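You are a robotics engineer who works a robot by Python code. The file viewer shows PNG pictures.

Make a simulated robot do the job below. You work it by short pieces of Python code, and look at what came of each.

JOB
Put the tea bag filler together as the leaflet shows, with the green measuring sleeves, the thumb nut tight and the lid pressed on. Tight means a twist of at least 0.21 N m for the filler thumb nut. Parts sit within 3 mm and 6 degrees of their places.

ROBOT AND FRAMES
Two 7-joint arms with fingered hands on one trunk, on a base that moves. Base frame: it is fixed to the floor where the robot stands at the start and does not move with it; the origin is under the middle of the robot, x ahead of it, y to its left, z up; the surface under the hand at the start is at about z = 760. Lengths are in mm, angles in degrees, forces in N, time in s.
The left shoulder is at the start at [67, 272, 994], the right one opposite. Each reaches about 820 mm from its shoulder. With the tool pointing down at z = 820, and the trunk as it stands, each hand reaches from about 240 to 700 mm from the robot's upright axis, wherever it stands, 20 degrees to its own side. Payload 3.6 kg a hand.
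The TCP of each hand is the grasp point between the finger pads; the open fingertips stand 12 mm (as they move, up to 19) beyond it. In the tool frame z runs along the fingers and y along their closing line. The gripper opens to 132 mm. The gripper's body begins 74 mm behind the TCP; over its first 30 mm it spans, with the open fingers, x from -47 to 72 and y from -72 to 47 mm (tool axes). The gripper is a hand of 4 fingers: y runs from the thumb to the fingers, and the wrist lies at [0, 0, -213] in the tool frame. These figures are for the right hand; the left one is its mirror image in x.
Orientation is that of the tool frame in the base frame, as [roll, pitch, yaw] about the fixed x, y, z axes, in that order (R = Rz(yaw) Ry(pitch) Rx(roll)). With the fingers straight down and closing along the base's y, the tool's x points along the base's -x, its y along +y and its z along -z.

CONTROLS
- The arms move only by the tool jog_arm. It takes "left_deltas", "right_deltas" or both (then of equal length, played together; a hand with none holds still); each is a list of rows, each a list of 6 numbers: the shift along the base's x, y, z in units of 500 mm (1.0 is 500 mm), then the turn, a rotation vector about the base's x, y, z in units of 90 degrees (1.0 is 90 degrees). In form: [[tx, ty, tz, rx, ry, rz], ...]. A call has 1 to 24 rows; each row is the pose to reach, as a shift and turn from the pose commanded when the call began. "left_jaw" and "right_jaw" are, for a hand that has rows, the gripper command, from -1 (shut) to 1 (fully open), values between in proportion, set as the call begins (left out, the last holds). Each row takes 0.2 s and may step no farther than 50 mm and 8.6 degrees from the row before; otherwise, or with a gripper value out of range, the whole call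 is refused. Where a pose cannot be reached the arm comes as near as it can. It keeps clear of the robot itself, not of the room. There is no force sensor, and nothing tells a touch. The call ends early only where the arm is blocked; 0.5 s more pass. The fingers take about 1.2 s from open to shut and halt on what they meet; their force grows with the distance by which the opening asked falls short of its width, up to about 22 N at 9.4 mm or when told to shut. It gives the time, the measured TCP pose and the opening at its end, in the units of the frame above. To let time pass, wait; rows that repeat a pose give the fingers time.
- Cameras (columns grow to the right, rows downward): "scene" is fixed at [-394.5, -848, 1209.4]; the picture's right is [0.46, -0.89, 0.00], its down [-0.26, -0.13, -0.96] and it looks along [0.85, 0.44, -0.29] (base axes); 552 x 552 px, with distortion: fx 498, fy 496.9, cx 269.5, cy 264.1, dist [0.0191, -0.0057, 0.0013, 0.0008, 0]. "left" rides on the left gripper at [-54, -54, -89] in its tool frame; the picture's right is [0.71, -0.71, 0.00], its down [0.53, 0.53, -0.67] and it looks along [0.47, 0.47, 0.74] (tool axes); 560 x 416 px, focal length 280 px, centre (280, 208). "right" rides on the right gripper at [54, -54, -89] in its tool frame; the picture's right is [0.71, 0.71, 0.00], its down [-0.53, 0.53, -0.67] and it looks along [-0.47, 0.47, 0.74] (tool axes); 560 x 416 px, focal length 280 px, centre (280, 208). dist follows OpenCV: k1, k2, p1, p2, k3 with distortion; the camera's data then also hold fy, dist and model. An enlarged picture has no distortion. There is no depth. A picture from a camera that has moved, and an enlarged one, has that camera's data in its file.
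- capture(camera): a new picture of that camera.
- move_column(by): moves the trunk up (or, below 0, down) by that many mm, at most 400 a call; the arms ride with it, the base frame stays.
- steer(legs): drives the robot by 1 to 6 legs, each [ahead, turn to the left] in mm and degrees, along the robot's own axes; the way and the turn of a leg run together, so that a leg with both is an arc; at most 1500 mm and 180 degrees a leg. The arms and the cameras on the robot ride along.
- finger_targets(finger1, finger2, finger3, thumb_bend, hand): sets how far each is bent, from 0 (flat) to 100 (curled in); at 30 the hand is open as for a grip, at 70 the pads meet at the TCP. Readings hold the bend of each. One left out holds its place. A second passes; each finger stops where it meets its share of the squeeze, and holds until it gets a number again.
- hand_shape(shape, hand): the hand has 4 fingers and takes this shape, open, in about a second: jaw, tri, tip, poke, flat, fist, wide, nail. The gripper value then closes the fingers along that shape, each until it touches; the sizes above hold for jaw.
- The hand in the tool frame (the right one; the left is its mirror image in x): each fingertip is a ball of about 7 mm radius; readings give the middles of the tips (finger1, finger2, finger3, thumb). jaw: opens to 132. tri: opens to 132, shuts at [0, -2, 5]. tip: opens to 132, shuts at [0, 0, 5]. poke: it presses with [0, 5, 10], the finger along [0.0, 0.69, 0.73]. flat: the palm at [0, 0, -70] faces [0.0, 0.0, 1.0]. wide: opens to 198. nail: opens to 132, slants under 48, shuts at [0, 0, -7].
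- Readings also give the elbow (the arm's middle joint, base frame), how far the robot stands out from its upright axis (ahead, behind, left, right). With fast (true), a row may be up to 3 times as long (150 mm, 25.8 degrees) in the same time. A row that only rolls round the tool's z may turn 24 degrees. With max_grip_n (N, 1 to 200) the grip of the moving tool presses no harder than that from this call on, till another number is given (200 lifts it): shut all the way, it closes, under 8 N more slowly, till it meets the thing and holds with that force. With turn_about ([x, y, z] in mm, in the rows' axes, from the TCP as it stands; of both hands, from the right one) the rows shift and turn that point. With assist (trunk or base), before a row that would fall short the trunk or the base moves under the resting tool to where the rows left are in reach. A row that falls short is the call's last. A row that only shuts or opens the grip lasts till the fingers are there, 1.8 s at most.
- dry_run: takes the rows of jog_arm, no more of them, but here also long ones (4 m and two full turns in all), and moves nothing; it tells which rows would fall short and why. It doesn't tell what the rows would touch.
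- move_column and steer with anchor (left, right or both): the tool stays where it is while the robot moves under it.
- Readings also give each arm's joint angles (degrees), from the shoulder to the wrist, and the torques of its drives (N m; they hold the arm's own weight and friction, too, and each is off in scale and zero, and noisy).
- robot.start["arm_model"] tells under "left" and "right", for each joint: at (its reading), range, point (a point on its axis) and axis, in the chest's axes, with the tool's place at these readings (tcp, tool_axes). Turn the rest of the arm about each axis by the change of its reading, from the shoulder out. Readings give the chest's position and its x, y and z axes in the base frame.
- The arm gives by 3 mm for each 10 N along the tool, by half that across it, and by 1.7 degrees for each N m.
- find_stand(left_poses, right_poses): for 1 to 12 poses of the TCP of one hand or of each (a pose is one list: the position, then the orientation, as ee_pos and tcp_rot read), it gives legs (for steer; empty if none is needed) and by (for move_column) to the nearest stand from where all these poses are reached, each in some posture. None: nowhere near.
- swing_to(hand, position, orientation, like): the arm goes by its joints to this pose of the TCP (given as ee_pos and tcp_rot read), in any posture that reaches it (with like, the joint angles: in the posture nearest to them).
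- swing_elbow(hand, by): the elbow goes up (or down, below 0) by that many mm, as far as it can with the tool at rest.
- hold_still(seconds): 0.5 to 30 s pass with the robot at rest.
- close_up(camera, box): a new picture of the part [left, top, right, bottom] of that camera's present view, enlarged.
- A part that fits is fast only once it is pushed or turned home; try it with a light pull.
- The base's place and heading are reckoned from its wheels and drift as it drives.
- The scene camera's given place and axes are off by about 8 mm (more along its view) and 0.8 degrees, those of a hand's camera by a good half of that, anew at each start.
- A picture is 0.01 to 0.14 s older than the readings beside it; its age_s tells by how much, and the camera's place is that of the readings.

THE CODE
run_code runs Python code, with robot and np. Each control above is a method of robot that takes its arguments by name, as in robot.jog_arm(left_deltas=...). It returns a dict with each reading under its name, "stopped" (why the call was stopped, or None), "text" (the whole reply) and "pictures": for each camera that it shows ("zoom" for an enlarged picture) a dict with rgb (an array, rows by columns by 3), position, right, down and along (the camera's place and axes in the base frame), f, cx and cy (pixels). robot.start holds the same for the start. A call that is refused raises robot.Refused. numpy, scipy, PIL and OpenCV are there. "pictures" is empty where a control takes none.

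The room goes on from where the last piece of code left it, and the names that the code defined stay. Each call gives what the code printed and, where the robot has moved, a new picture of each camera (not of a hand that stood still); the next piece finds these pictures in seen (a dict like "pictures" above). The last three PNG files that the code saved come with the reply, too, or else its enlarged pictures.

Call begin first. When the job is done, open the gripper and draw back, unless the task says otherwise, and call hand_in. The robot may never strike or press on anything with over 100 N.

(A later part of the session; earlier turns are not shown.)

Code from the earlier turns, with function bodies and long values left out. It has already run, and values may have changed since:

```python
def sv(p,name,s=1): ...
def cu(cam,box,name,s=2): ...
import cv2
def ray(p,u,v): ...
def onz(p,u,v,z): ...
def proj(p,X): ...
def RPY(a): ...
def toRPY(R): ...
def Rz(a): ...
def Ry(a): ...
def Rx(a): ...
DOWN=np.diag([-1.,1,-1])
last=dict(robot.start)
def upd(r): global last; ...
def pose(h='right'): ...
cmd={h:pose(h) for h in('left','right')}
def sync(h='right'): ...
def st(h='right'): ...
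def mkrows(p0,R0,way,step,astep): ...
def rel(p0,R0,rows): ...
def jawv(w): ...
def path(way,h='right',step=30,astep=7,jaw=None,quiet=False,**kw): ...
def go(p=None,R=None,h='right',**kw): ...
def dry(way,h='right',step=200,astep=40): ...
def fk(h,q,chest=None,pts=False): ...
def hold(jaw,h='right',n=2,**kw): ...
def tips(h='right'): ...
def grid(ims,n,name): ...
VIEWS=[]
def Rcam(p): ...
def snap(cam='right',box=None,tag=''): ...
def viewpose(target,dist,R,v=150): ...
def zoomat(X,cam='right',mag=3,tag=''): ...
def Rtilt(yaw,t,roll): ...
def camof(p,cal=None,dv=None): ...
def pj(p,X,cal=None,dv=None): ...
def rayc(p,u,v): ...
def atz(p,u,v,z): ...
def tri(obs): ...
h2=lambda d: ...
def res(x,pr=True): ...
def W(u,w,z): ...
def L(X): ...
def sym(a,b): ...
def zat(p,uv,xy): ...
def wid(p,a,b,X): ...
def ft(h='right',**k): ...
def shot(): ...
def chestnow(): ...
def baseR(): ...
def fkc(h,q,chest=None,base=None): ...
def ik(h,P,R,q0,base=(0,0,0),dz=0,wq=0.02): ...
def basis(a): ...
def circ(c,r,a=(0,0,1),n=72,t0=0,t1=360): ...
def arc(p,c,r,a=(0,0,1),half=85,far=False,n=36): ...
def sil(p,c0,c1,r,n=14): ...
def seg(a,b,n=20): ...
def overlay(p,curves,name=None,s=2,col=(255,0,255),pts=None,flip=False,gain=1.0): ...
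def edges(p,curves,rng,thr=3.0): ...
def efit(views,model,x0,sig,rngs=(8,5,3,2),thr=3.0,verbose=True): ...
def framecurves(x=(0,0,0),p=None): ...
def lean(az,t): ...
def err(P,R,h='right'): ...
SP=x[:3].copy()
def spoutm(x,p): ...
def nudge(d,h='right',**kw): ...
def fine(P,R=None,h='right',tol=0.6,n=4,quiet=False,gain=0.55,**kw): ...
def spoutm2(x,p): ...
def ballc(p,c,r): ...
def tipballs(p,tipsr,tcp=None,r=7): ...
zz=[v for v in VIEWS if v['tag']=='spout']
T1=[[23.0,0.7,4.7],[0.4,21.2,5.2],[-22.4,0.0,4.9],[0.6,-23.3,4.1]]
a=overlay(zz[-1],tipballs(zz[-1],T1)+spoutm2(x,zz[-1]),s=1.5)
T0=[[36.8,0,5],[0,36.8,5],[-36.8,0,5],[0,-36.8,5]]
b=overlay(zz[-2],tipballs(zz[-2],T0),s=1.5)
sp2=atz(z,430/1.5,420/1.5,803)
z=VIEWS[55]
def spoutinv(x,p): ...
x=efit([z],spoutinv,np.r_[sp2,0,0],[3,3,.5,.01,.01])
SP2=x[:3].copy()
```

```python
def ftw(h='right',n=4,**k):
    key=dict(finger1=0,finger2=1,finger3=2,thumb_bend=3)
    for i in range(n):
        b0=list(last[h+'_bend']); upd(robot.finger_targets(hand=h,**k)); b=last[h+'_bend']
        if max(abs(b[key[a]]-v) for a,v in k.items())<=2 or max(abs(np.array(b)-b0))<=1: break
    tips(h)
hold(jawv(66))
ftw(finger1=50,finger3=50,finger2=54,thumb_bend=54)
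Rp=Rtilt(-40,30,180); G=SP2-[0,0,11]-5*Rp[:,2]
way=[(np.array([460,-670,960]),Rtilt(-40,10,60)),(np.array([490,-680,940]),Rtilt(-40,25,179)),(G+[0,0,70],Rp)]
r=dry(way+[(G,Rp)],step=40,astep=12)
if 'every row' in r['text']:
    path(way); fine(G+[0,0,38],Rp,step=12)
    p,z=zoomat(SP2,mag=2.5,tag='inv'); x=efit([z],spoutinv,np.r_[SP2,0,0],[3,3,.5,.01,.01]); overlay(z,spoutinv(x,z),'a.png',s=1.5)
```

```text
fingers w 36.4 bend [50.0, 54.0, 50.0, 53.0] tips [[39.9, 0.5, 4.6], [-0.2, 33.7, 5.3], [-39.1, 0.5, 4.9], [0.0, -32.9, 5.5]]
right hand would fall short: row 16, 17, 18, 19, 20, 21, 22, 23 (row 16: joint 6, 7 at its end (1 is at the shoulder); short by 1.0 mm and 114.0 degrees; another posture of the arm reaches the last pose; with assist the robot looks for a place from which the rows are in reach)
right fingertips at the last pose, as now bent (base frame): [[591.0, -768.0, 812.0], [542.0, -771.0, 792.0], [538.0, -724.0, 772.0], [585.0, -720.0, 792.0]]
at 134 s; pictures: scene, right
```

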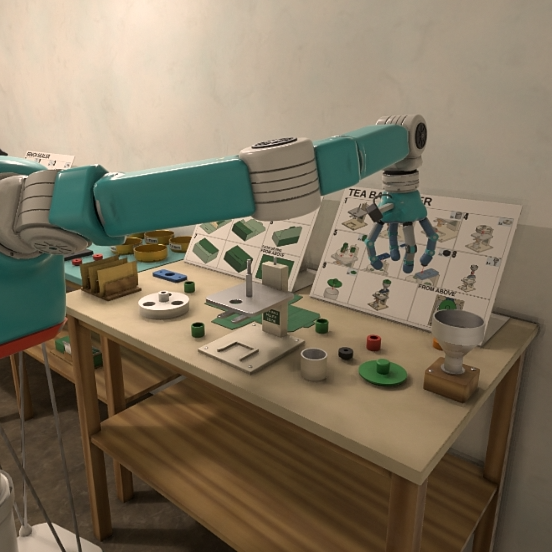

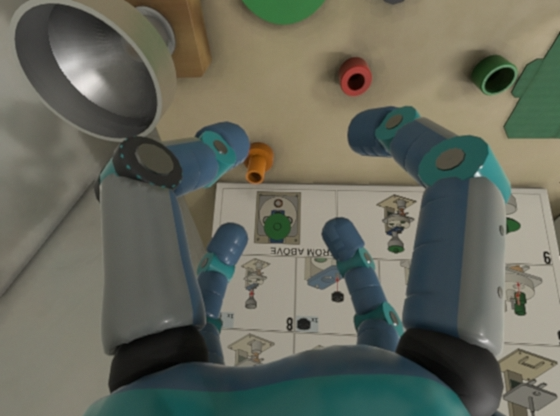

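```python
path(way[:1])
r=dry(way[1:]+[(G,Rp)],step=40,astep=12)
if 'every row' in r['text']:
    path(way[1:]); fine(G+[0,0,38],Rp,step=12)
    p,z=zoomat(SP2,mag=2.5,tag='inv'); x=efit([z],spoutinv,np.r_[SP2,0,0],[3,3,.5,.01,.01]); overlay(z,spoutinv(x,z),'a.png',s=1.5)
```

```text
right t 136.4 pos [460.7, -670.7, 960.4] rot [-171.3, 4.7, -159.6] w 36.4 q [58.6, 97.0, -48.6, 71.3, -86.1, 87.8, 61.7] stop None
every row is in reach
right fingertips at the last pose, as now bent (base frame): [[591.0, -768.0, 812.0], [542.0, -771.0, 792.0], [538.0, -724.0, 773.0], [585.0, -720.0, 792.0]]
right t 142.6 pos [561.9, -742.7, 866.4] rot [-179.8, -29.9, -40.0] w 36.4 q [57.0, 80.8, -54.8, 50.0, -98.4, 57.9, -64.3] stop None
right t 145.3 pos [562.3, -743.2, 835.7] rot [-179.8, -29.9, -40.1] w 36.4 q [54.4, 78.8, -55.2, 49.0, -98.6, 54.5, -63.7] stop None
  err [ 0.05 -0.29 -1.15] [-0.2   0.03  0.  ]
fit [ 563.25 -744.35  803.35    0.     -0.  ] inl 35/180 med 0.71
at 145 s; pictures: scene, right, a.png
```

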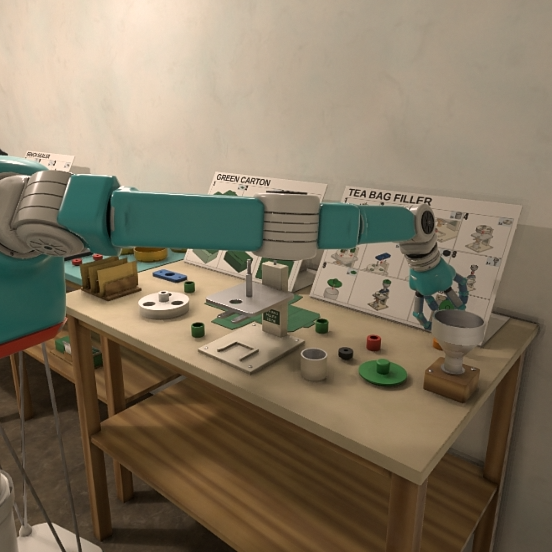

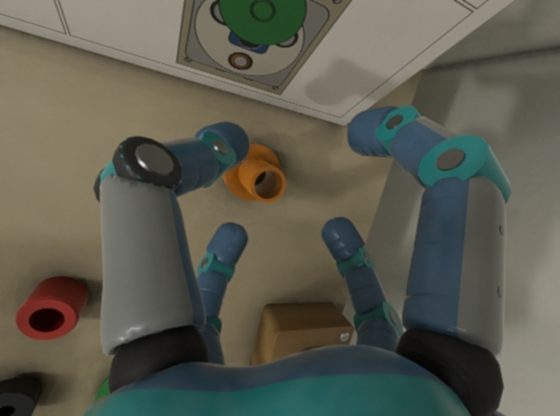

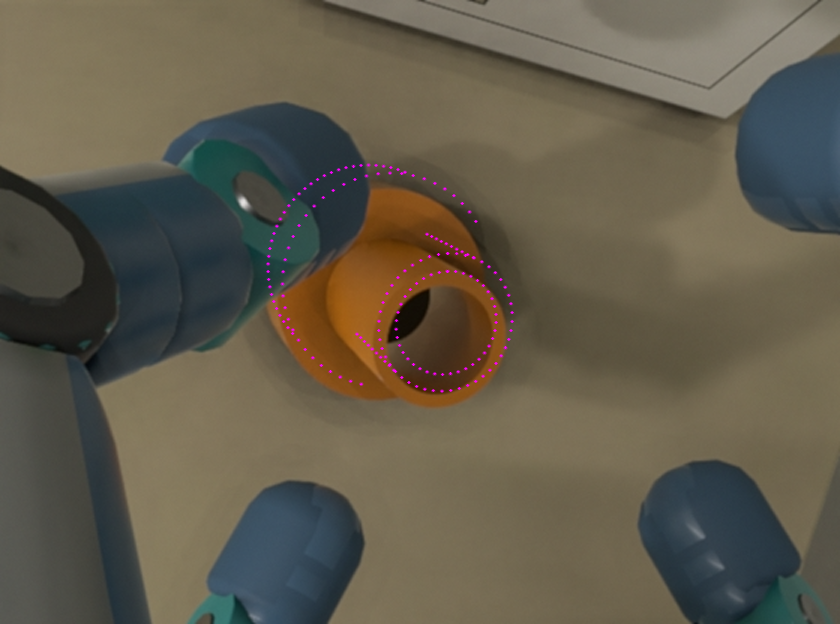

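```python
c=atz(z,441/1.5,338/1.5,803.2); print(c, tri([(z,(441/1.5,338/1.5)),(VIEWS[55],(430/1.5,420/1.5))]))
x=efit([z],spoutinv,np.r_[c,0,0],[3,3,3,.01,.01]); overlay(z,spoutinv(x,z),'a.png',s=1.5)
p=VIEWS[53]; print(atz(p,258/1.3+0,390/1.3,760))
def headleft(x,p):
    c=np.array([x[0],x[1],803.2]); s_=sil(p,c-[0,0,31],c-[0,0,43],18,12); return [min(s_,key=lambda q:pj(p,q)[0,0])]+[circ(c-[0,0,44.2],18,n=20,t0=110,t1=190)]
x2=efit([p],headleft,x[:2],[4,4]); overlay(p,headleft(x2,p),'b.png',s=1)
```

```text
[ 561.17 -743.52  803.2 ] [ 561.65 -743.45  805.34]
fit [ 560.77 -743.56  802.98    0.      0.  ] inl 95/180 med 0.26
[ 556.76 -725.46  760.  ]
fit [ 559.71 -743.03] inl 32/32 med 0.21
at 145 s; pictures: a.png, b.png
```

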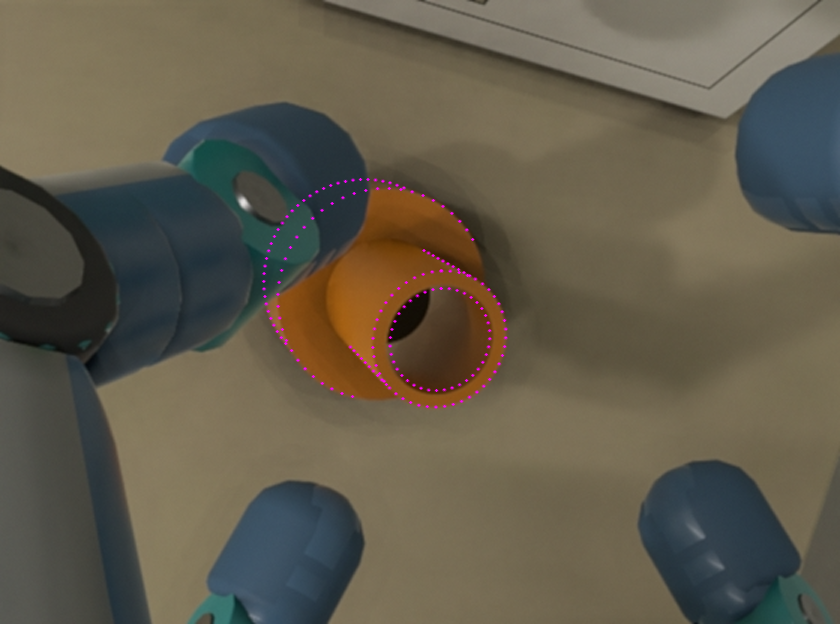

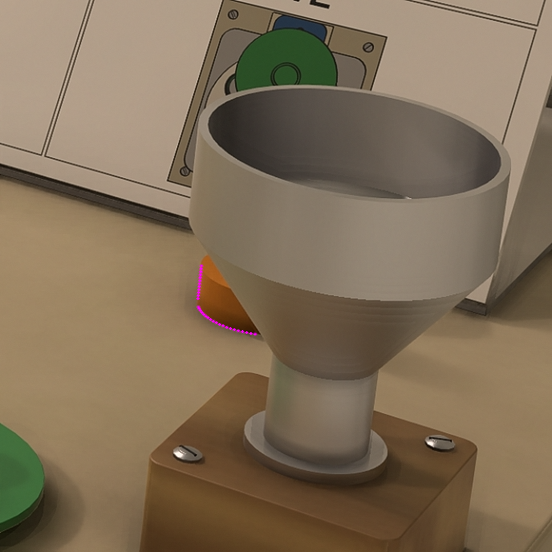

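```python
SP2=np.array([560.8,-743.6,803.0]); G=SP2-[0,0,11]-5*Rp[:,2]
fine(G+[0,0,15],Rp,step=10,quiet=True); fine(G,Rp,step=6)
p,z=zoomat(SP2,mag=2.5,tag='inv'); x=efit([z],spoutinv,np.r_[SP2,0,0],[3,3,3,.01,.01],rngs=(14,8,5,3,2)); a=overlay(z,spoutinv(x,z),s=1)
tp,tR=pose(); print('stem pt in tool',tR.T@(x[:3]-[0,0,11]-tp))
ftw(finger2=61,thumb_bend=62)
p,z=zoomat(SP2,mag=2.5,tag='inv'); b=overlay(z,spoutinv(x,z),s=1)
grid([a,b],2,'a.png')
```

```text
right t 149.9 pos [558.8, -742.6, 796.9] rot [-179.8, -29.9, -40.1] w 36.4 q [51.1, 76.4, -55.6, 47.7, -98.8, 50.2, -63.2] stop None
  err [ 0.08  0.61 -0.57] [-0.2   0.03  0.  ]
fit [ 561.18 -745.1   803.18    0.      0.  ] inl 129/180 med 0.21
stem pt in tool [0.62 0.4  5.8 ]
fingers w 29.4 bend [50.0, 61.0, 50.0, 62.0] tips [[39.9, 0.5, 4.6], [-0.5, 22.4, 4.5], [-39.1, 0.5, 4.9], [-0.2, -20.2, 4.3]]
at 151 s; pictures: scene, right, a.png
```

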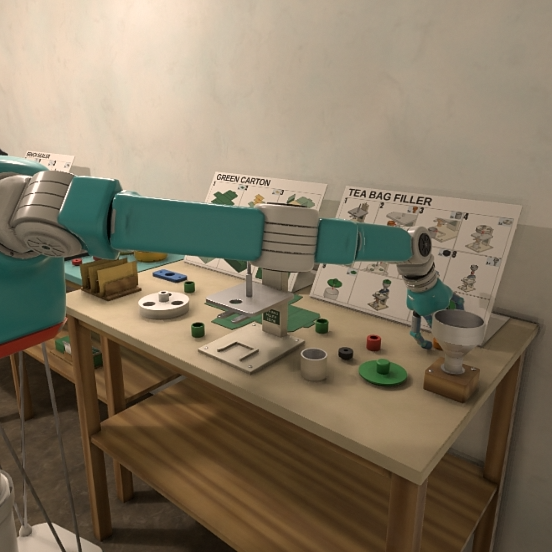

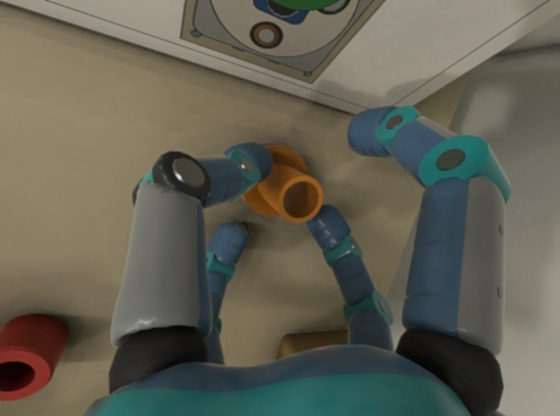

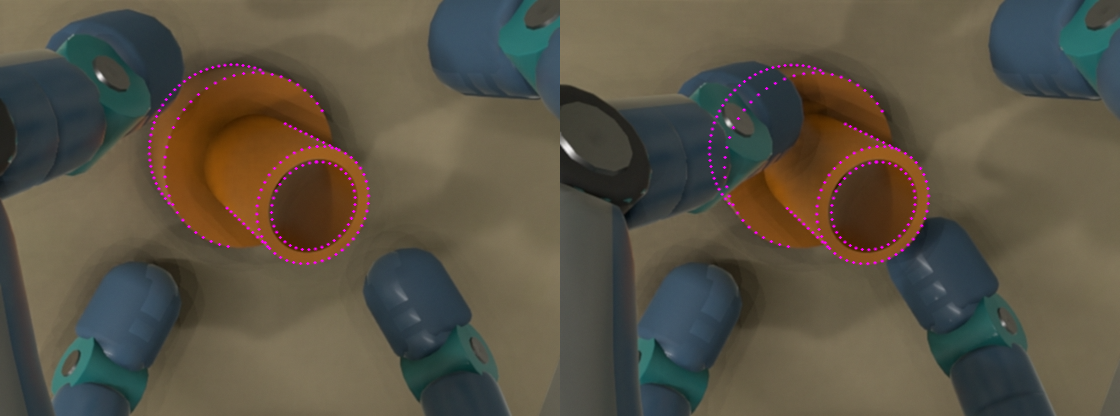

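```python
def inhand(model,x0,X,sig=[2,2,2,4,4],mag=2.5,rngs=(12,8,5,3,2),tag='inhand',s=1):
    p,z=zoomat(X,mag=mag,tag=tag); x=efit([z],model,x0,sig,rngs=rngs,verbose=False); tp,tR=pose()
    print('  world',x,'tool',tR.T@(x[:3]-tp)); return x,overlay(z,model(x,z),s=s),z
ims=[]
ft(finger2=65,thumb_bend=65); ft(finger2=68,thumb_bend=68)
x,a,_=inhand(spoutinv,np.r_[SP2,0,0],SP2); ims.append(a)
upd(robot.hold_still(seconds=1.5)); tips()
nudge([0,0,5],step=2.5); tips()
x,a,_=inhand(spoutinv,x+[0,0,4,0,0],SP2); ims.append(a)
upd(robot.hold_still(seconds=4)); tips()
x,a,_=inhand(spoutinv,x,SP2); ims.append(a)
grid(ims,3,'a.png')
```

```text
fingers w 27.2 bend [50.0, 65.0, 50.0, 65.0] tips [[39.9, 0.5, 4.6], [0.8, 15.4, 6.1], [-39.1, 0.5, 4.9], [0.6, -14.7, 5.0]]
fingers w 24.9 bend [50.0, 59.0, 50.0, 68.0] tips [[39.9, 0.5, 4.6], [0.3, 20.6, 10.6], [-39.1, 0.5, 4.9], [-0.2, -6.5, 4.1]]
  world [ 562.61 -744.05  802.34    5.39    0.61] tool [ 4.27 -0.61 -0.82]
fingers w 24.9 bend [50.0, 59.0, 50.0, 68.0] tips [[39.9, 0.5, 4.6], [0.3, 20.6, 10.6], [-39.1, 0.5, 4.9], [-0.3, -5.5, 3.0]]
fingers w 24.9 bend [50.0, 59.0, 50.0, 68.0] tips [[39.9, 0.5, 4.6], [-0.2, 22.4, 11.3], [-39.1, 0.5, 4.9], [-0.4, -4.5, 3.3]]
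  world [ 563.01 -745.45  805.14    6.57   -1.29] tool [ 5.87  1.26 -1.51]
fingers w 24.9 bend [50.0, 59.0, 50.0, 68.0] tips [[39.9, 0.5, 4.6], [-0.2, 22.4, 11.3], [-39.1, 0.5, 4.9], [-0.4, -4.5, 3.3]]
  world [ 563.86 -744.95  806.85    7.6    -0.28] tool [ 6.77 -0.11 -2.61]
at 159 s; pictures: scene, right, a.png
```

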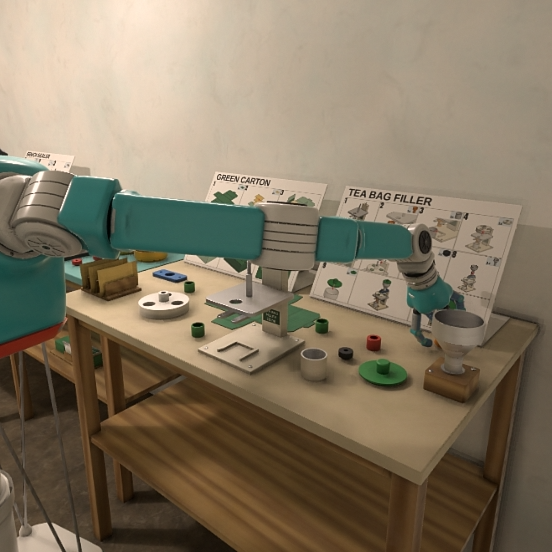

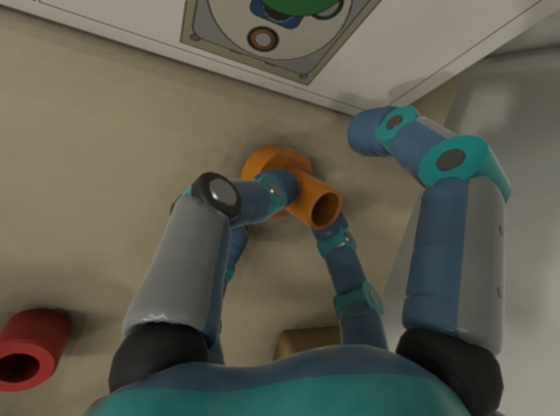

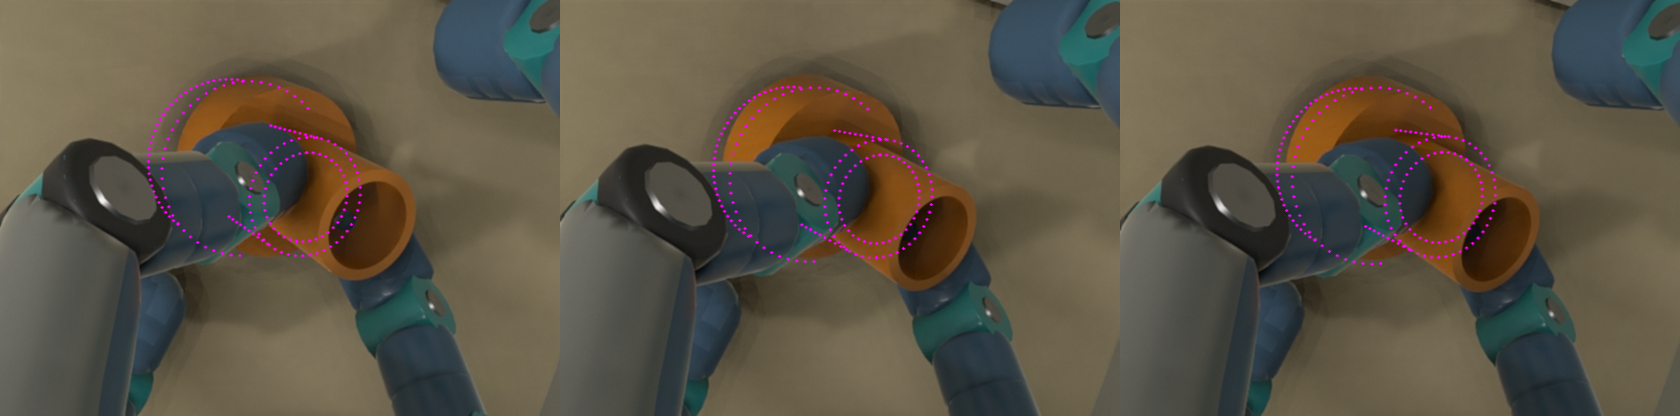

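```python
ims=[]
ft(thumb_bend=66,finger2=66)
p,z=zoomat(SP2,mag=2.5); ims.append(z['rgb'])
ft(thumb_bend=64,finger2=66)
p,z=zoomat(SP2,mag=2.5); ims.append(z['rgb'])
ims.append(snap('scene',[400,310,492,378.3])['rgb'][68:484,:552]); ims[-1]=np.pad(ims[-1],((0,0),(0,8),(0,0)))
grid(ims,3,'a.png'); st()
```

```text
fingers w 26.1 bend [50.0, 61.0, 50.0, 68.0] tips [[39.9, 0.5, 4.6], [0.4, 18.9, 9.6], [-39.1, 0.5, 4.9], [0.6, -11.1, 5.7]]
fingers w 27.7 bend [50.0, 67.0, 50.0, 66.0] tips [[39.9, 0.5, 4.6], [-0.3, 12.0, 4.7], [-39.1, 0.5, 4.9], [0.1, -16.1, 6.2]]
right t 161.8 pos [560.4, -742.0, 801.3] rot [-179.8, -30.0, -40.0] w 27.7 q [51.4, 76.8, -55.6, 48.0, -98.8, 50.7, -63.1] stop None
at 162 s; pictures: scene, a.png
```

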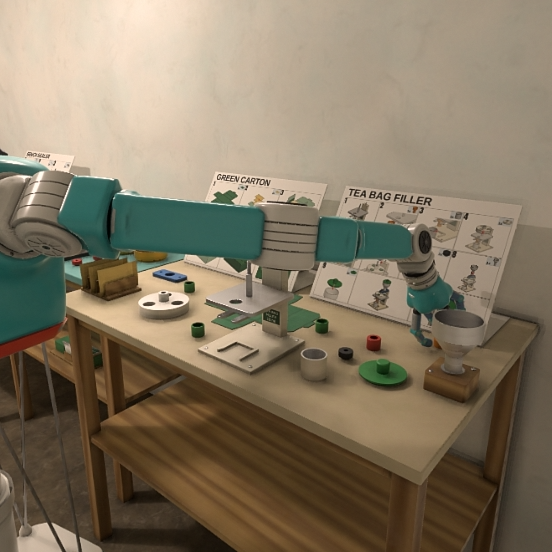

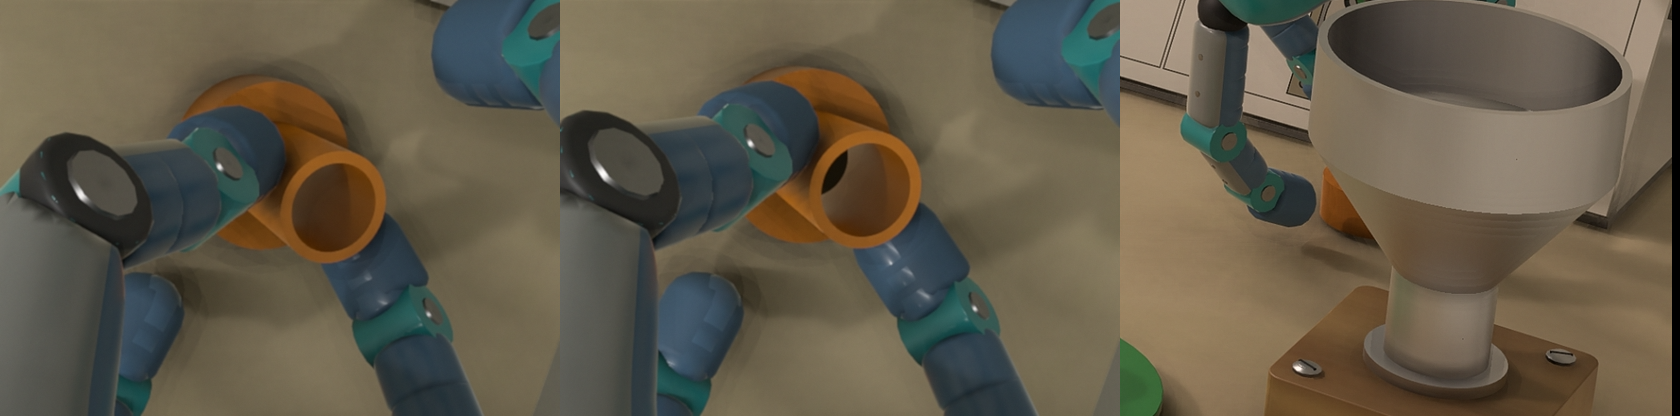

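```python
ims=[]
def guess(z,uv,dist_z):
    return atz(z,uv[0],uv[1],dist_z)
z=VIEWS[-2]; c=guess(z,(306,189),807.5)
x,a,_=inhand(spoutinv,np.r_[c,0,0],SP2,sig=[3,3,3,8,8],rngs=(16,12,8,5,3,2)); ims.append(a)
upd(robot.hold_still(seconds=4)); tips()
x,a,_=inhand(spoutinv,x,SP2,sig=[3,3,3,8,8]); ims.append(a)
nudge([0,0,10],step=4); upd(robot.hold_still(seconds=3)); tips()
x,a,_=inhand(spoutinv,x+[0,0,10,0,0],SP2+[0,0,12],sig=[3,3,3,8,8]); ims.append(a)
grid(ims,3,'a.png')
```

```text
world [ 564.61 -743.18  804.63    2.49    1.79] tool [ 5.11 -1.81 -0.88]
fingers w 27.5 bend [50.0, 66.0, 50.0, 64.0] tips [[39.9, 0.5, 4.6], [-0.2, 14.6, 4.5], [-39.1, 0.5, 4.9], [-0.4, -15.5, 3.6]]
  world [ 563.9  -743.85  803.91    1.16   -1.  ] tool [ 4.72 -0.98 -0.4 ]
fingers w 27.5 bend [50.0, 66.0, 50.0, 64.0] tips [[39.9, 0.5, 4.6], [-0.2, 14.6, 4.5], [-39.1, 0.5, 4.9], [-0.4, -15.5, 3.6]]
  world [ 564.82 -744.73  813.99    0.72   -0.69] tool [ 5.67 -1.11  0.4 ]
at 170 s; pictures: scene, right, a.png
```

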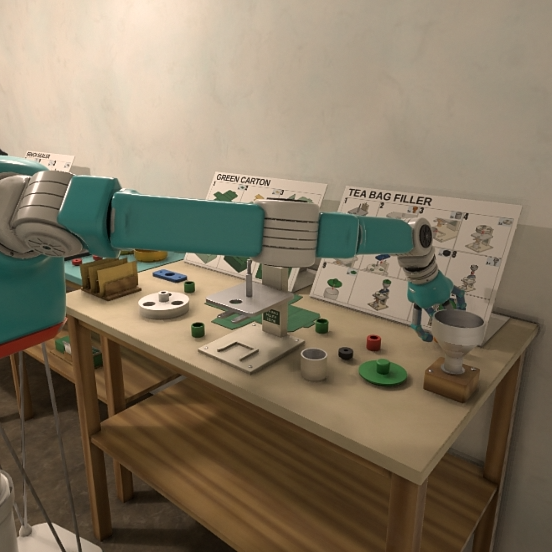

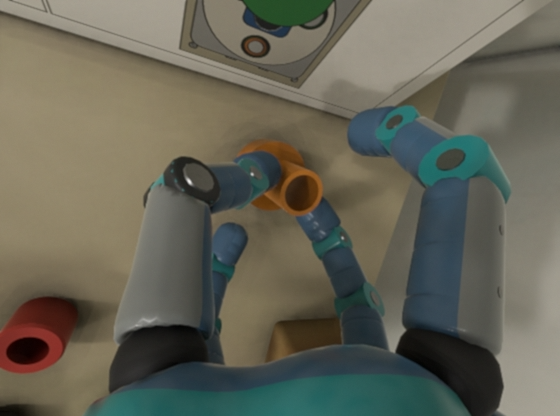

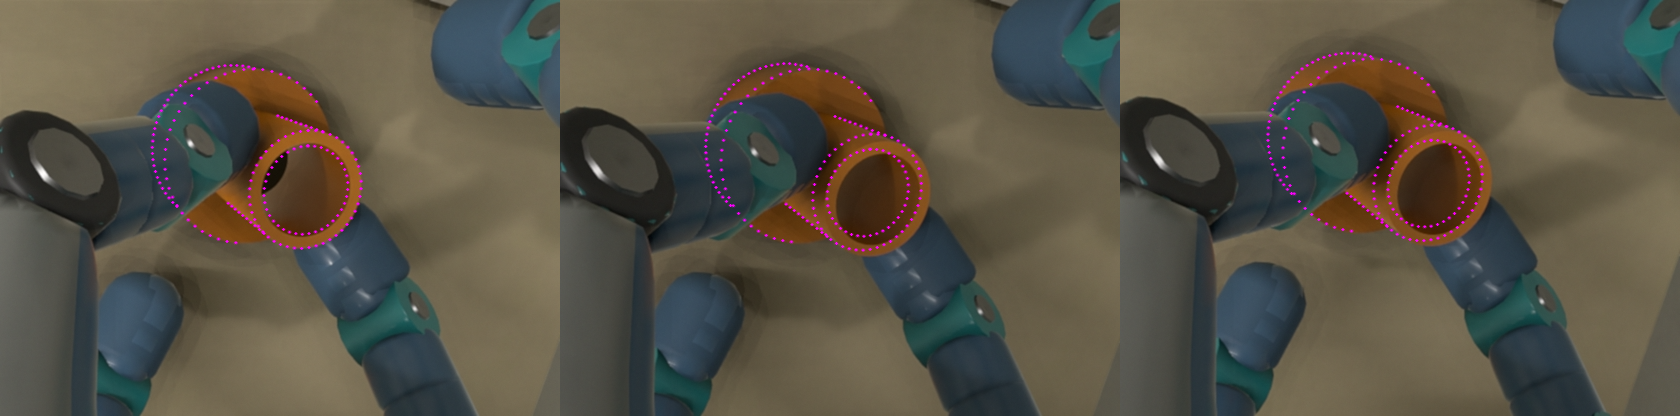

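```python
BOX=[180,110,390,266]
ims=[snap('right',BOX)['rgb']]
nudge([-45,27,0],step=7); tips(); ims.append(snap('right',BOX)['rgb'])
nudge([-46,27,0],step=7); tips(); z=snap('right',BOX); ims.append(z['rgb']); st()
grid(ims,3,'a.png')
s_=snap('scene',[365,300,457,392]); sv(s_,'b.png')
```

```text
fingers w 27.5 bend [50.0, 66.0, 50.0, 64.0] tips [[39.9, 0.5, 4.6], [-0.2, 14.6, 4.5], [-39.1, 0.5, 4.9], [-0.4, -15.5, 3.6]]
fingers w 27.5 bend [50.0, 66.0, 50.0, 64.0] tips [[39.9, 0.5, 4.6], [-0.2, 14.6, 4.5], [-39.1, 0.5, 4.9], [-0.4, -15.5, 3.6]]
right t 173.9 pos [469.2, -687.3, 810.8] rot [-179.6, -30.0, -40.1] w 27.5 q [37.2, 99.3, -57.4, 88.4, -104.7, 43.5, -34.7] stop None
at 174 s; pictures: scene, right, a.png, b.png
```

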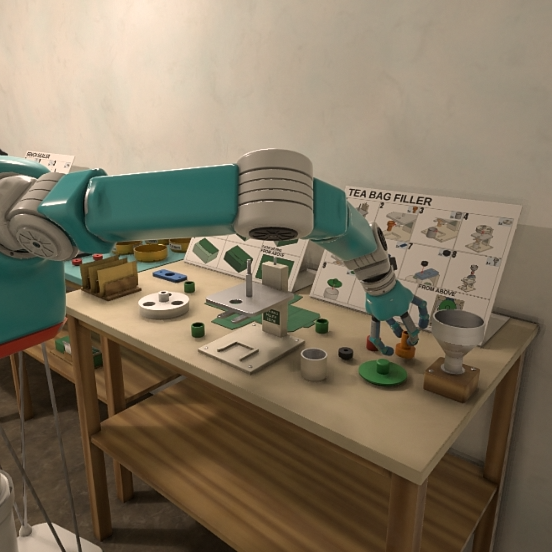

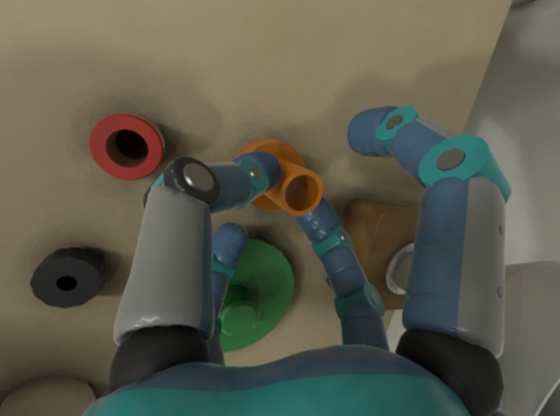

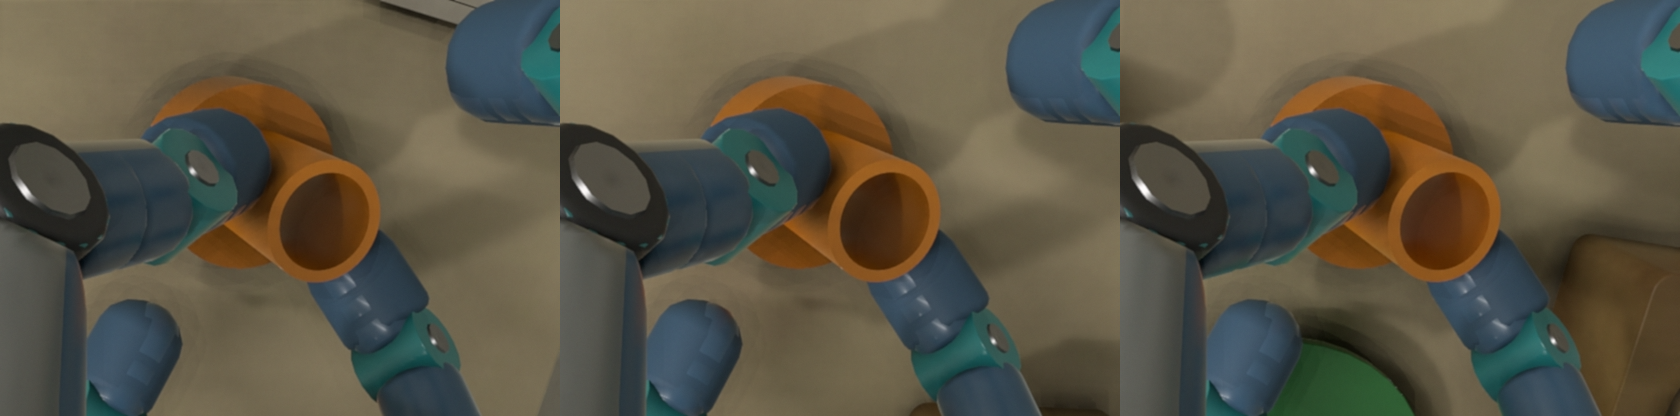

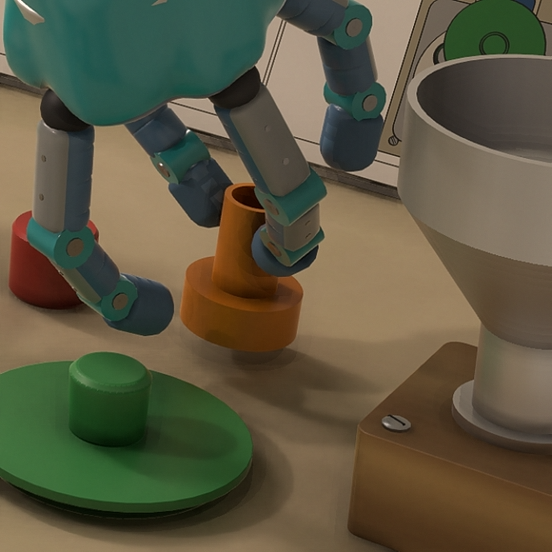

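```python
x=efit([z,s_],spoutinv,np.r_[atz(z,325,218,816),0,0],[3,3,3,8,8],rngs=(16,12,8,5,3,2)); tp,tR=pose(); print(tR.T@(x[:3]-tp))
ax=np.array([x[3],x[4],57.3]);ax/=np.linalg.norm(ax)
H_top=tR.T@(x[:3]-tp); H_ax=tR.T@ax
grid([overlay(z,spoutinv(x,z),s=1),overlay(s_,spoutinv(x,s_),s=1)[100:516].repeat(1,1)[:, :552].copy().take(np.r_[0:552,[551]*8],1)],2,'a.png')
nudge([0,0,30],step=10)
r=upd(robot.move_column(by=180)); print(r['stopped']); sync(); sync('left'); st(); st('left'); tips(); print(last['chest position'])
Rq=Rtilt(-40,30,180)
T=W(-43,-40,870.5)+[0,0,44.3]-Rq@H_top
r=dry([(np.array([400,-560,1020]),Rq),(T+[0,0,70],Rq),(T,Rq)],step=30)
```

```text
fit [ 473.39 -691.03  813.37   -0.9    -4.32] inl 147/360 med 0.54
[6.14 0.16 0.57]
None
right t 177.5 pos [470.0, -686.7, 1021.4] rot [-179.9, -29.7, -40.1] w 27.5 q [29.6, 97.7, -44.7, 87.5, -103.7, 51.4, -39.1] stop None
left t 177.5 pos [326.9, 333.9, 1179.1] rot [-179.7, 0.2, -180.0] w 132.1 q [63.5, 90.7, -32.3, 131.5, -65.6, 102.5, -28.6] stop None
fingers w 27.5 bend [50.0, 66.0, 50.0, 64.0] tips [[39.9, 0.5, 4.6], [-0.2, 14.6, 4.5], [-39.1, 0.5, 4.9], [-0.4, -15.5, 3.6]]
[28.1, -1.5, 1245.2]
every row is in reach
right fingertips at the last pose, as now bent (base frame): [[346.0, -461.0, 928.0], [311.0, -450.0, 908.0], [294.0, -417.0, 888.0], [329.0, -427.0, 909.0]]
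at 178 s; pictures: scene, right, left, a.png
```

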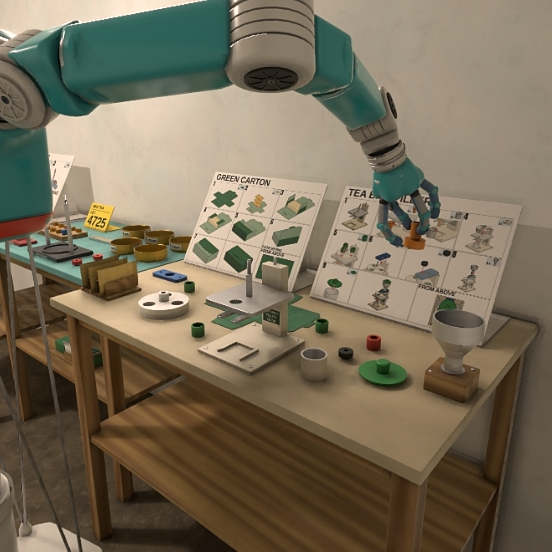

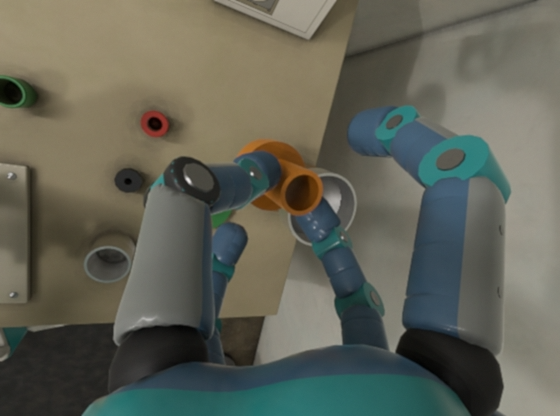

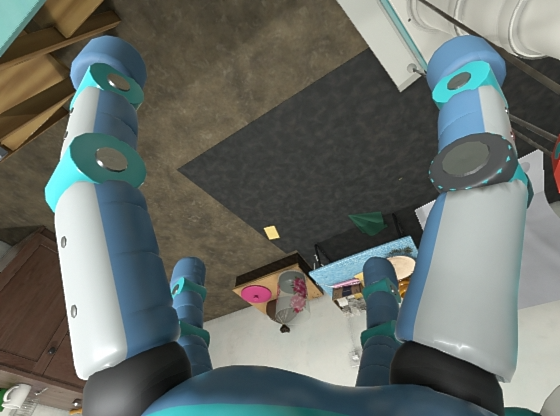

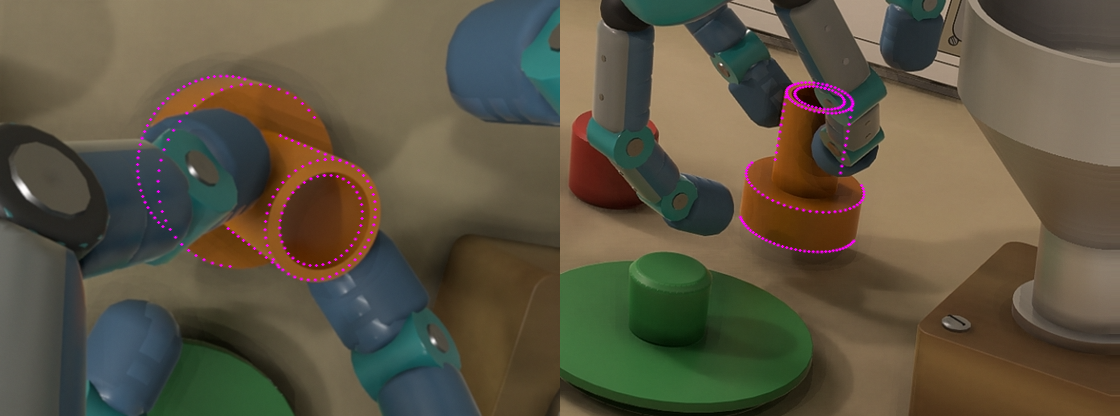

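```python
T=W(-41,-38,870.5)+[0,0,45.2]-Rq@H_top
path([(np.array([400,-560,1020]),Rq),(T+[0,0,70],Rq)],step=15,quiet=True)
fine(T+[0,0,8],Rq,step=10,n=1)
z=snap('right',BOX); s_=snap('scene',[190,235,282,327])
tp,tR=pose(); x=efit([z,s_],spoutinv,np.r_[tp+tR@H_top,x[3:]],[3,3,3,3,3],rngs=(12,8,5,3,2)); print(L(x[:3]))
overlay(z,spoutinv(x,z)+framecurves(),'a.png',s=1); overlay(s_,spoutinv(x,s_)+framecurves(),'b.png',s=1.5)
```

```text
right t 188.0 pos [320.8, -434.8, 920.7] rot [-179.8, -30.3, -39.9] w 27.9 q [-12.5, 59.8, -11.1, 141.0, -157.9, 93.3, -8.9] stop None
  err [0.6  0.48 0.43] [ 0.06  0.34 -0.2 ]
fit [ 325.28 -438.75  922.87   -3.24   -3.64] inl 34/360 med 0.56
[-41.16 -38.75 922.87]
at 188 s; pictures: scene, right, a.png, b.png
```

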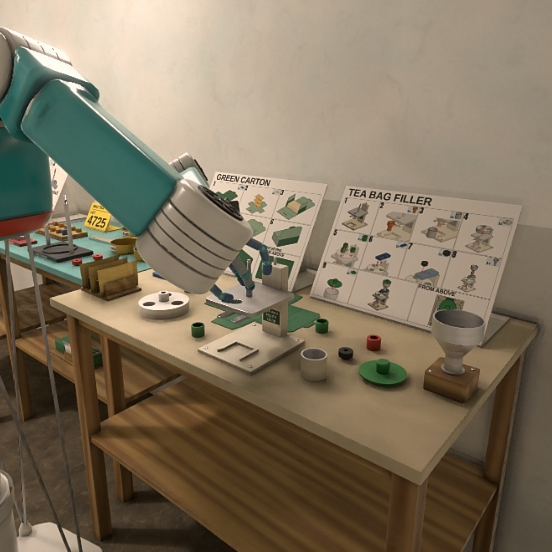

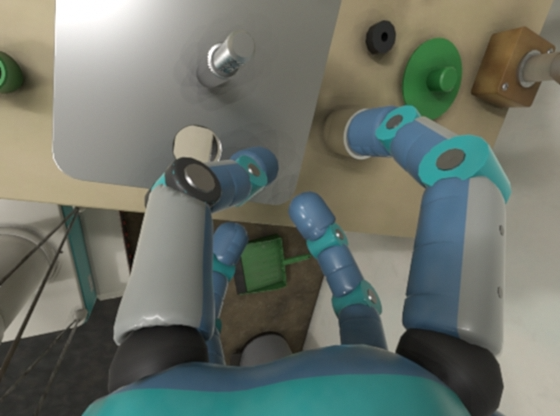

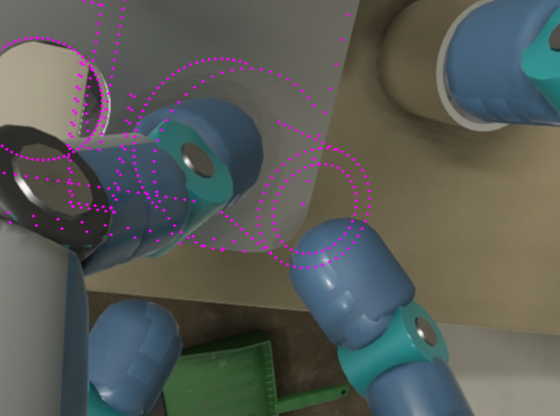

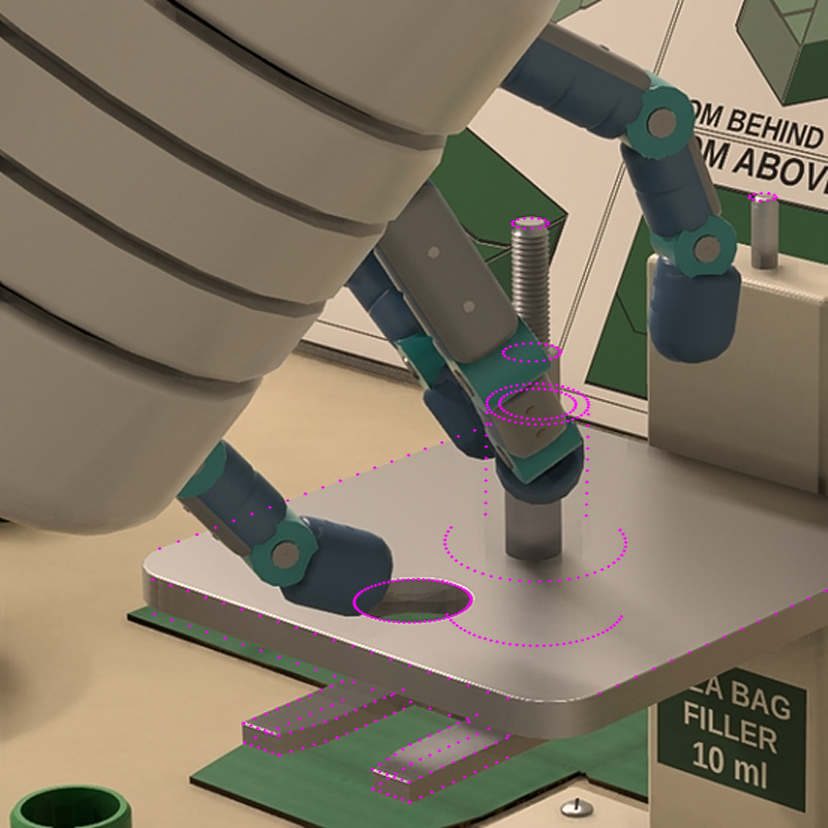

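```python
print(last['right_elbow'])
path([(cmd['right'][0]+[0,0,80],Rq),(np.array([400,-560,1040]),Rq)],step=25)
hold(1)
ims=[]
for cam in('right','scene','left'):
    p=snap(cam); hsv=cv2.cvtColor(p['rgb'].astype('uint8'),cv2.COLOR_RGB2HSV)
    m=((hsv[...,0]>=10)&(hsv[...,0]<=19)&(hsv[...,1]>200)&(hsv[...,2]>90)).astype('uint8')
    n,lab,stt,cen=cv2.connectedComponentsWithStats(m); print(cam,[(np.round(cen[i]),stt[i,4]) for i in range(1,n) if stt[i,4]>12])
sv(snap('scene',[280,280,520,480]),'a.png',1.6)
```

```text
[-4.7, -550.2, 1085.4]
!! None t: 189.4
left_ee_pos: [327.3, 332.5, 1180.2]
left_tcp_rot: [-179.8, 0.4, 179.9]
left_width: 132.1
left_shape: jaw
left_bend: [30.0, 30.0, 30.0, 30.0]
left_fingertips: [[-72.9, 0.4, 4.8], [0.7, 73.4, 5.1], [73.2, -0.4, 4.8], [-0.1, -72.9, 4.7]]
left_joint angles: [61.8, 89.8, -30.4, 131.5, -66.1, 103.3, -28.1]
left_joint torques: [6.75, 5.7, 4.36, -1.62, -0.01, -0.04, -0.09]
left_elbow: [145.1, 570.6, 1316.9]
right_ee_pos: [322.9, -441.5, 989.3]
right_tcp_rot: [179.4, -29.8, -40.5]
right_width: 28.1
right_shape: fingers
right_bend: [50.0, 70.0, 50.0, 65.0]
right_fingertips: [[39.9, 0.5, 4.6], [
right t 189.4 pos [322.9, -441.5, 989.3] rot [179.4, -29.8, -40.5] w 28.1 q [-7.7, 56.8, 2.5, 146.3, -146.8, 108.0, -14.9] stop None
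right []
scene []
left []
at 191 s; pictures: scene, right, a.png
```

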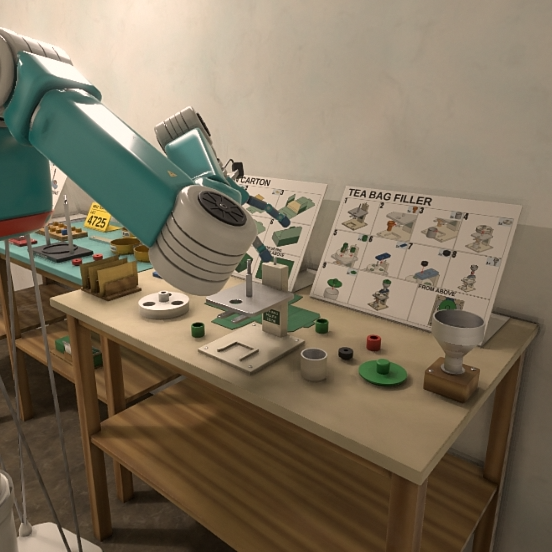

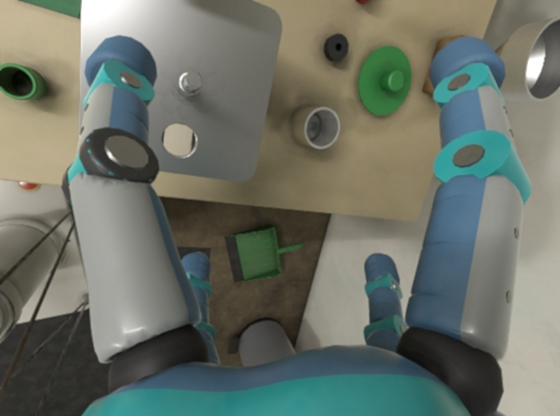

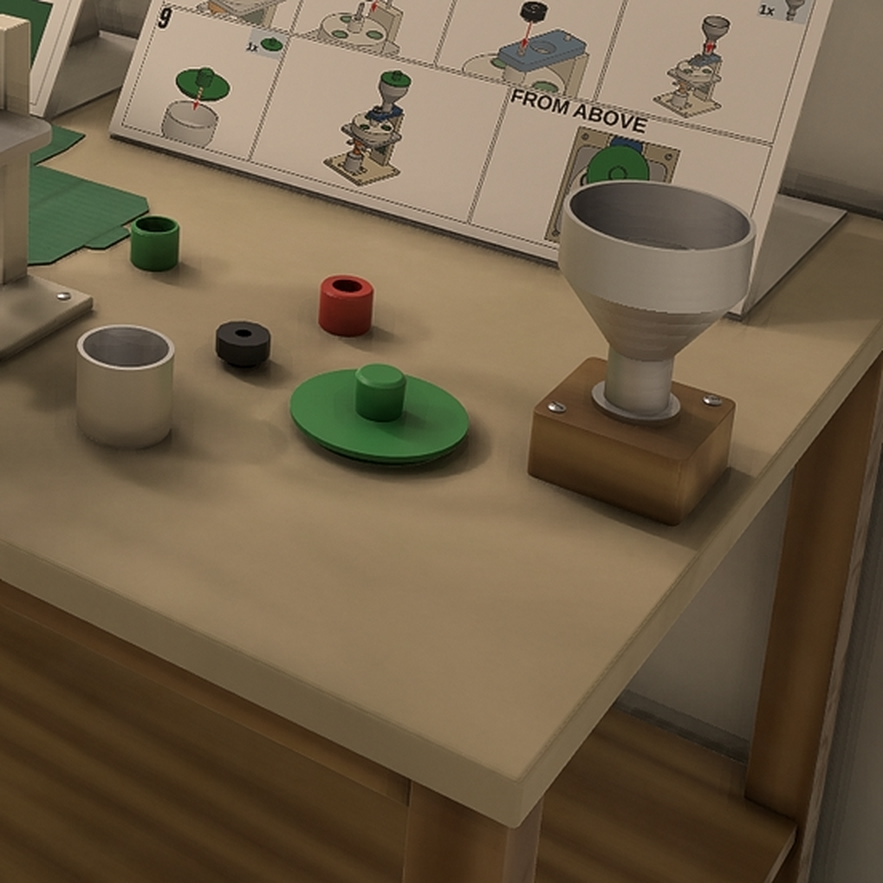

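```python
sync()
way=[(np.array([380,-560,1010]),Rtilt(-40,10,180))]
r=dry(way,step=30,astep=7)
path(way); upd(robot.hand_shape(shape='wide',hand='right'))
def orange(p):
    hsv=cv2.cvtColor(p['rgb'].astype('uint8'),cv2.COLOR_RGB2HSV)
    m=((hsv[...,0]>=9)&(hsv[...,0]<=20)&(hsv[...,1]>185)&(hsv[...,2]>50)).astype('uint8')
    n,lab,stt,cen=cv2.connectedComponentsWithStats(m); return [(np.round(cen[i]),int(stt[i,4])) for i in range(1,n) if stt[i,4]>8]
print(last['right_elbow'], orange(snap()))
```

```text
every row is in reach
right fingertips at the last pose, as now bent (base frame): [[435.0, -600.0, 1022.0], [334.0, -610.0, 1008.0], [325.0, -510.0, 996.0], [426.0, -498.0, 1010.0]]
right t 192.4 pos [379.1, -555.0, 1015.1] rot [-179.0, -10.5, -39.4] w 130.5 q [-1.5, 74.1, 11.6, 110.2, -110.5, 96.3, -35.8] stop None
[44.0, -585.3, 1165.1] []
at 193 s; pictures: scene, right
```

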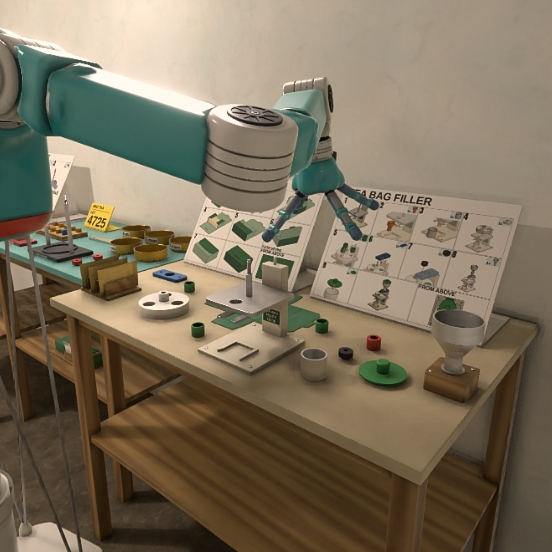

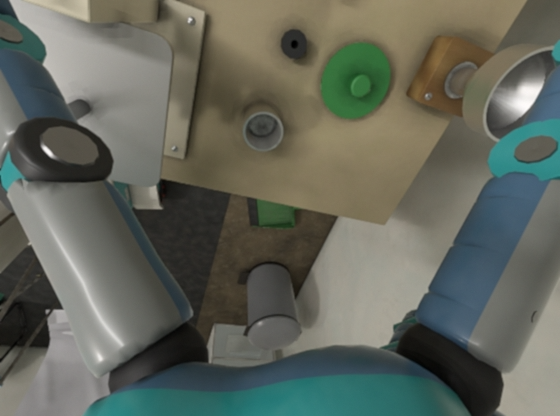

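```python
r=upd(robot.swing_elbow(hand='right',by=100)); sync(); st()
ims=[]
def look(P,R):
    go(np.array(P,float),R,quiet=True); p=snap(tag='search'); ims.append(p['rgb']); print(p['id'],pose()[0],orange(p))
look([380,-560,1080],Rz(50)@DOWN)
look([400,-560,1080],Rz(-40)@DOWN)
look([180,-640,1000],Rz(-30)@DOWN)
look([120,-640,1000],Rz(50)@DOWN)
look([120,-640,1000],Rz(130)@DOWN)
look([140,-640,1000],Rz(220)@DOWN)
grid(ims,3,'a.png'); st()
```

```text
right t 194.6 pos [378.2, -556.1, 1012.4] rot [-179.5, -9.8, -39.5] w 195.8 q [-0.5, 101.5, -11.8, 109.9, -92.3, 67.7, -29.9] stop None
90 [ 381.3 -558.2 1081.2] [(array([ 58., 336.]), 17), (array([ 73., 356.]), 95)]
91 [ 400.5 -557.4 1081.2] [(array([557., 297.]), 12), (array([558., 316.]), 12), (array([250., 322.]), 11)]
!! stopped in row 9 (right hand): the arm was blocked; the commanded pose is now the measured one t: 206.1
left_ee_pos: [325.4, 332.9, 1178.9]
left_tcp_rot: [179.9, 0.2, -179.9]
left_width: 132.1
left_shape: jaw
left_bend: [30.0, 30.0, 30.0, 30.0]
left_fingertips: [[-72.9, 0.4, 4.8], [0.7, 73.4, 5.1], [73.2, -0.4, 4.8], [-0.1, -72.9, 4.7]]
left_joint angles: [62.3, 90.1, -31.8, 132.0, -66.4, 102.7, -28.0]
left_joint torques: [7.44, 4.59, 4.08, -2.1, -0.06, 0.07, -0.08]
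left_elbow: [142.2, 569.7, 1320.5]
right_ee_pos: [237.0, -543.3, 936.2]
right_tcp_rot: [170.2, -8.5, 166.0]
right_width: 195.8
right_shape: wide
right_bend: [0.0, 0.0, 0.0, 4.0]
right_fingertips: [[104.3, 0.2, -17.7], [-0.2,
92 [ 237.  -543.3  936.2] []
93 [ 119.9 -639.6 1000.8] [(array([ 24., 356.]), 277), (array([ 23., 369.]), 35), (array([ 42., 372.]), 66), (array([  5., 382.]), 57)]
94 [ 119.8 -638.7 1000.7] [(array([325.,   1.]), 16), (array([ 45., 314.]), 189)]
95 [ 139.7 -638.9  999.5] [(array([274.,  39.]), 31)]
right t 215.2 pos [139.7, -638.9, 999.5] rot [-179.8, 0.6, 40.0] w 195.8 q [-55.4, 61.8, 52.6, 113.8, -99.8, 92.7, -143.1] stop None
at 215 s; pictures: scene, right, a.png
```

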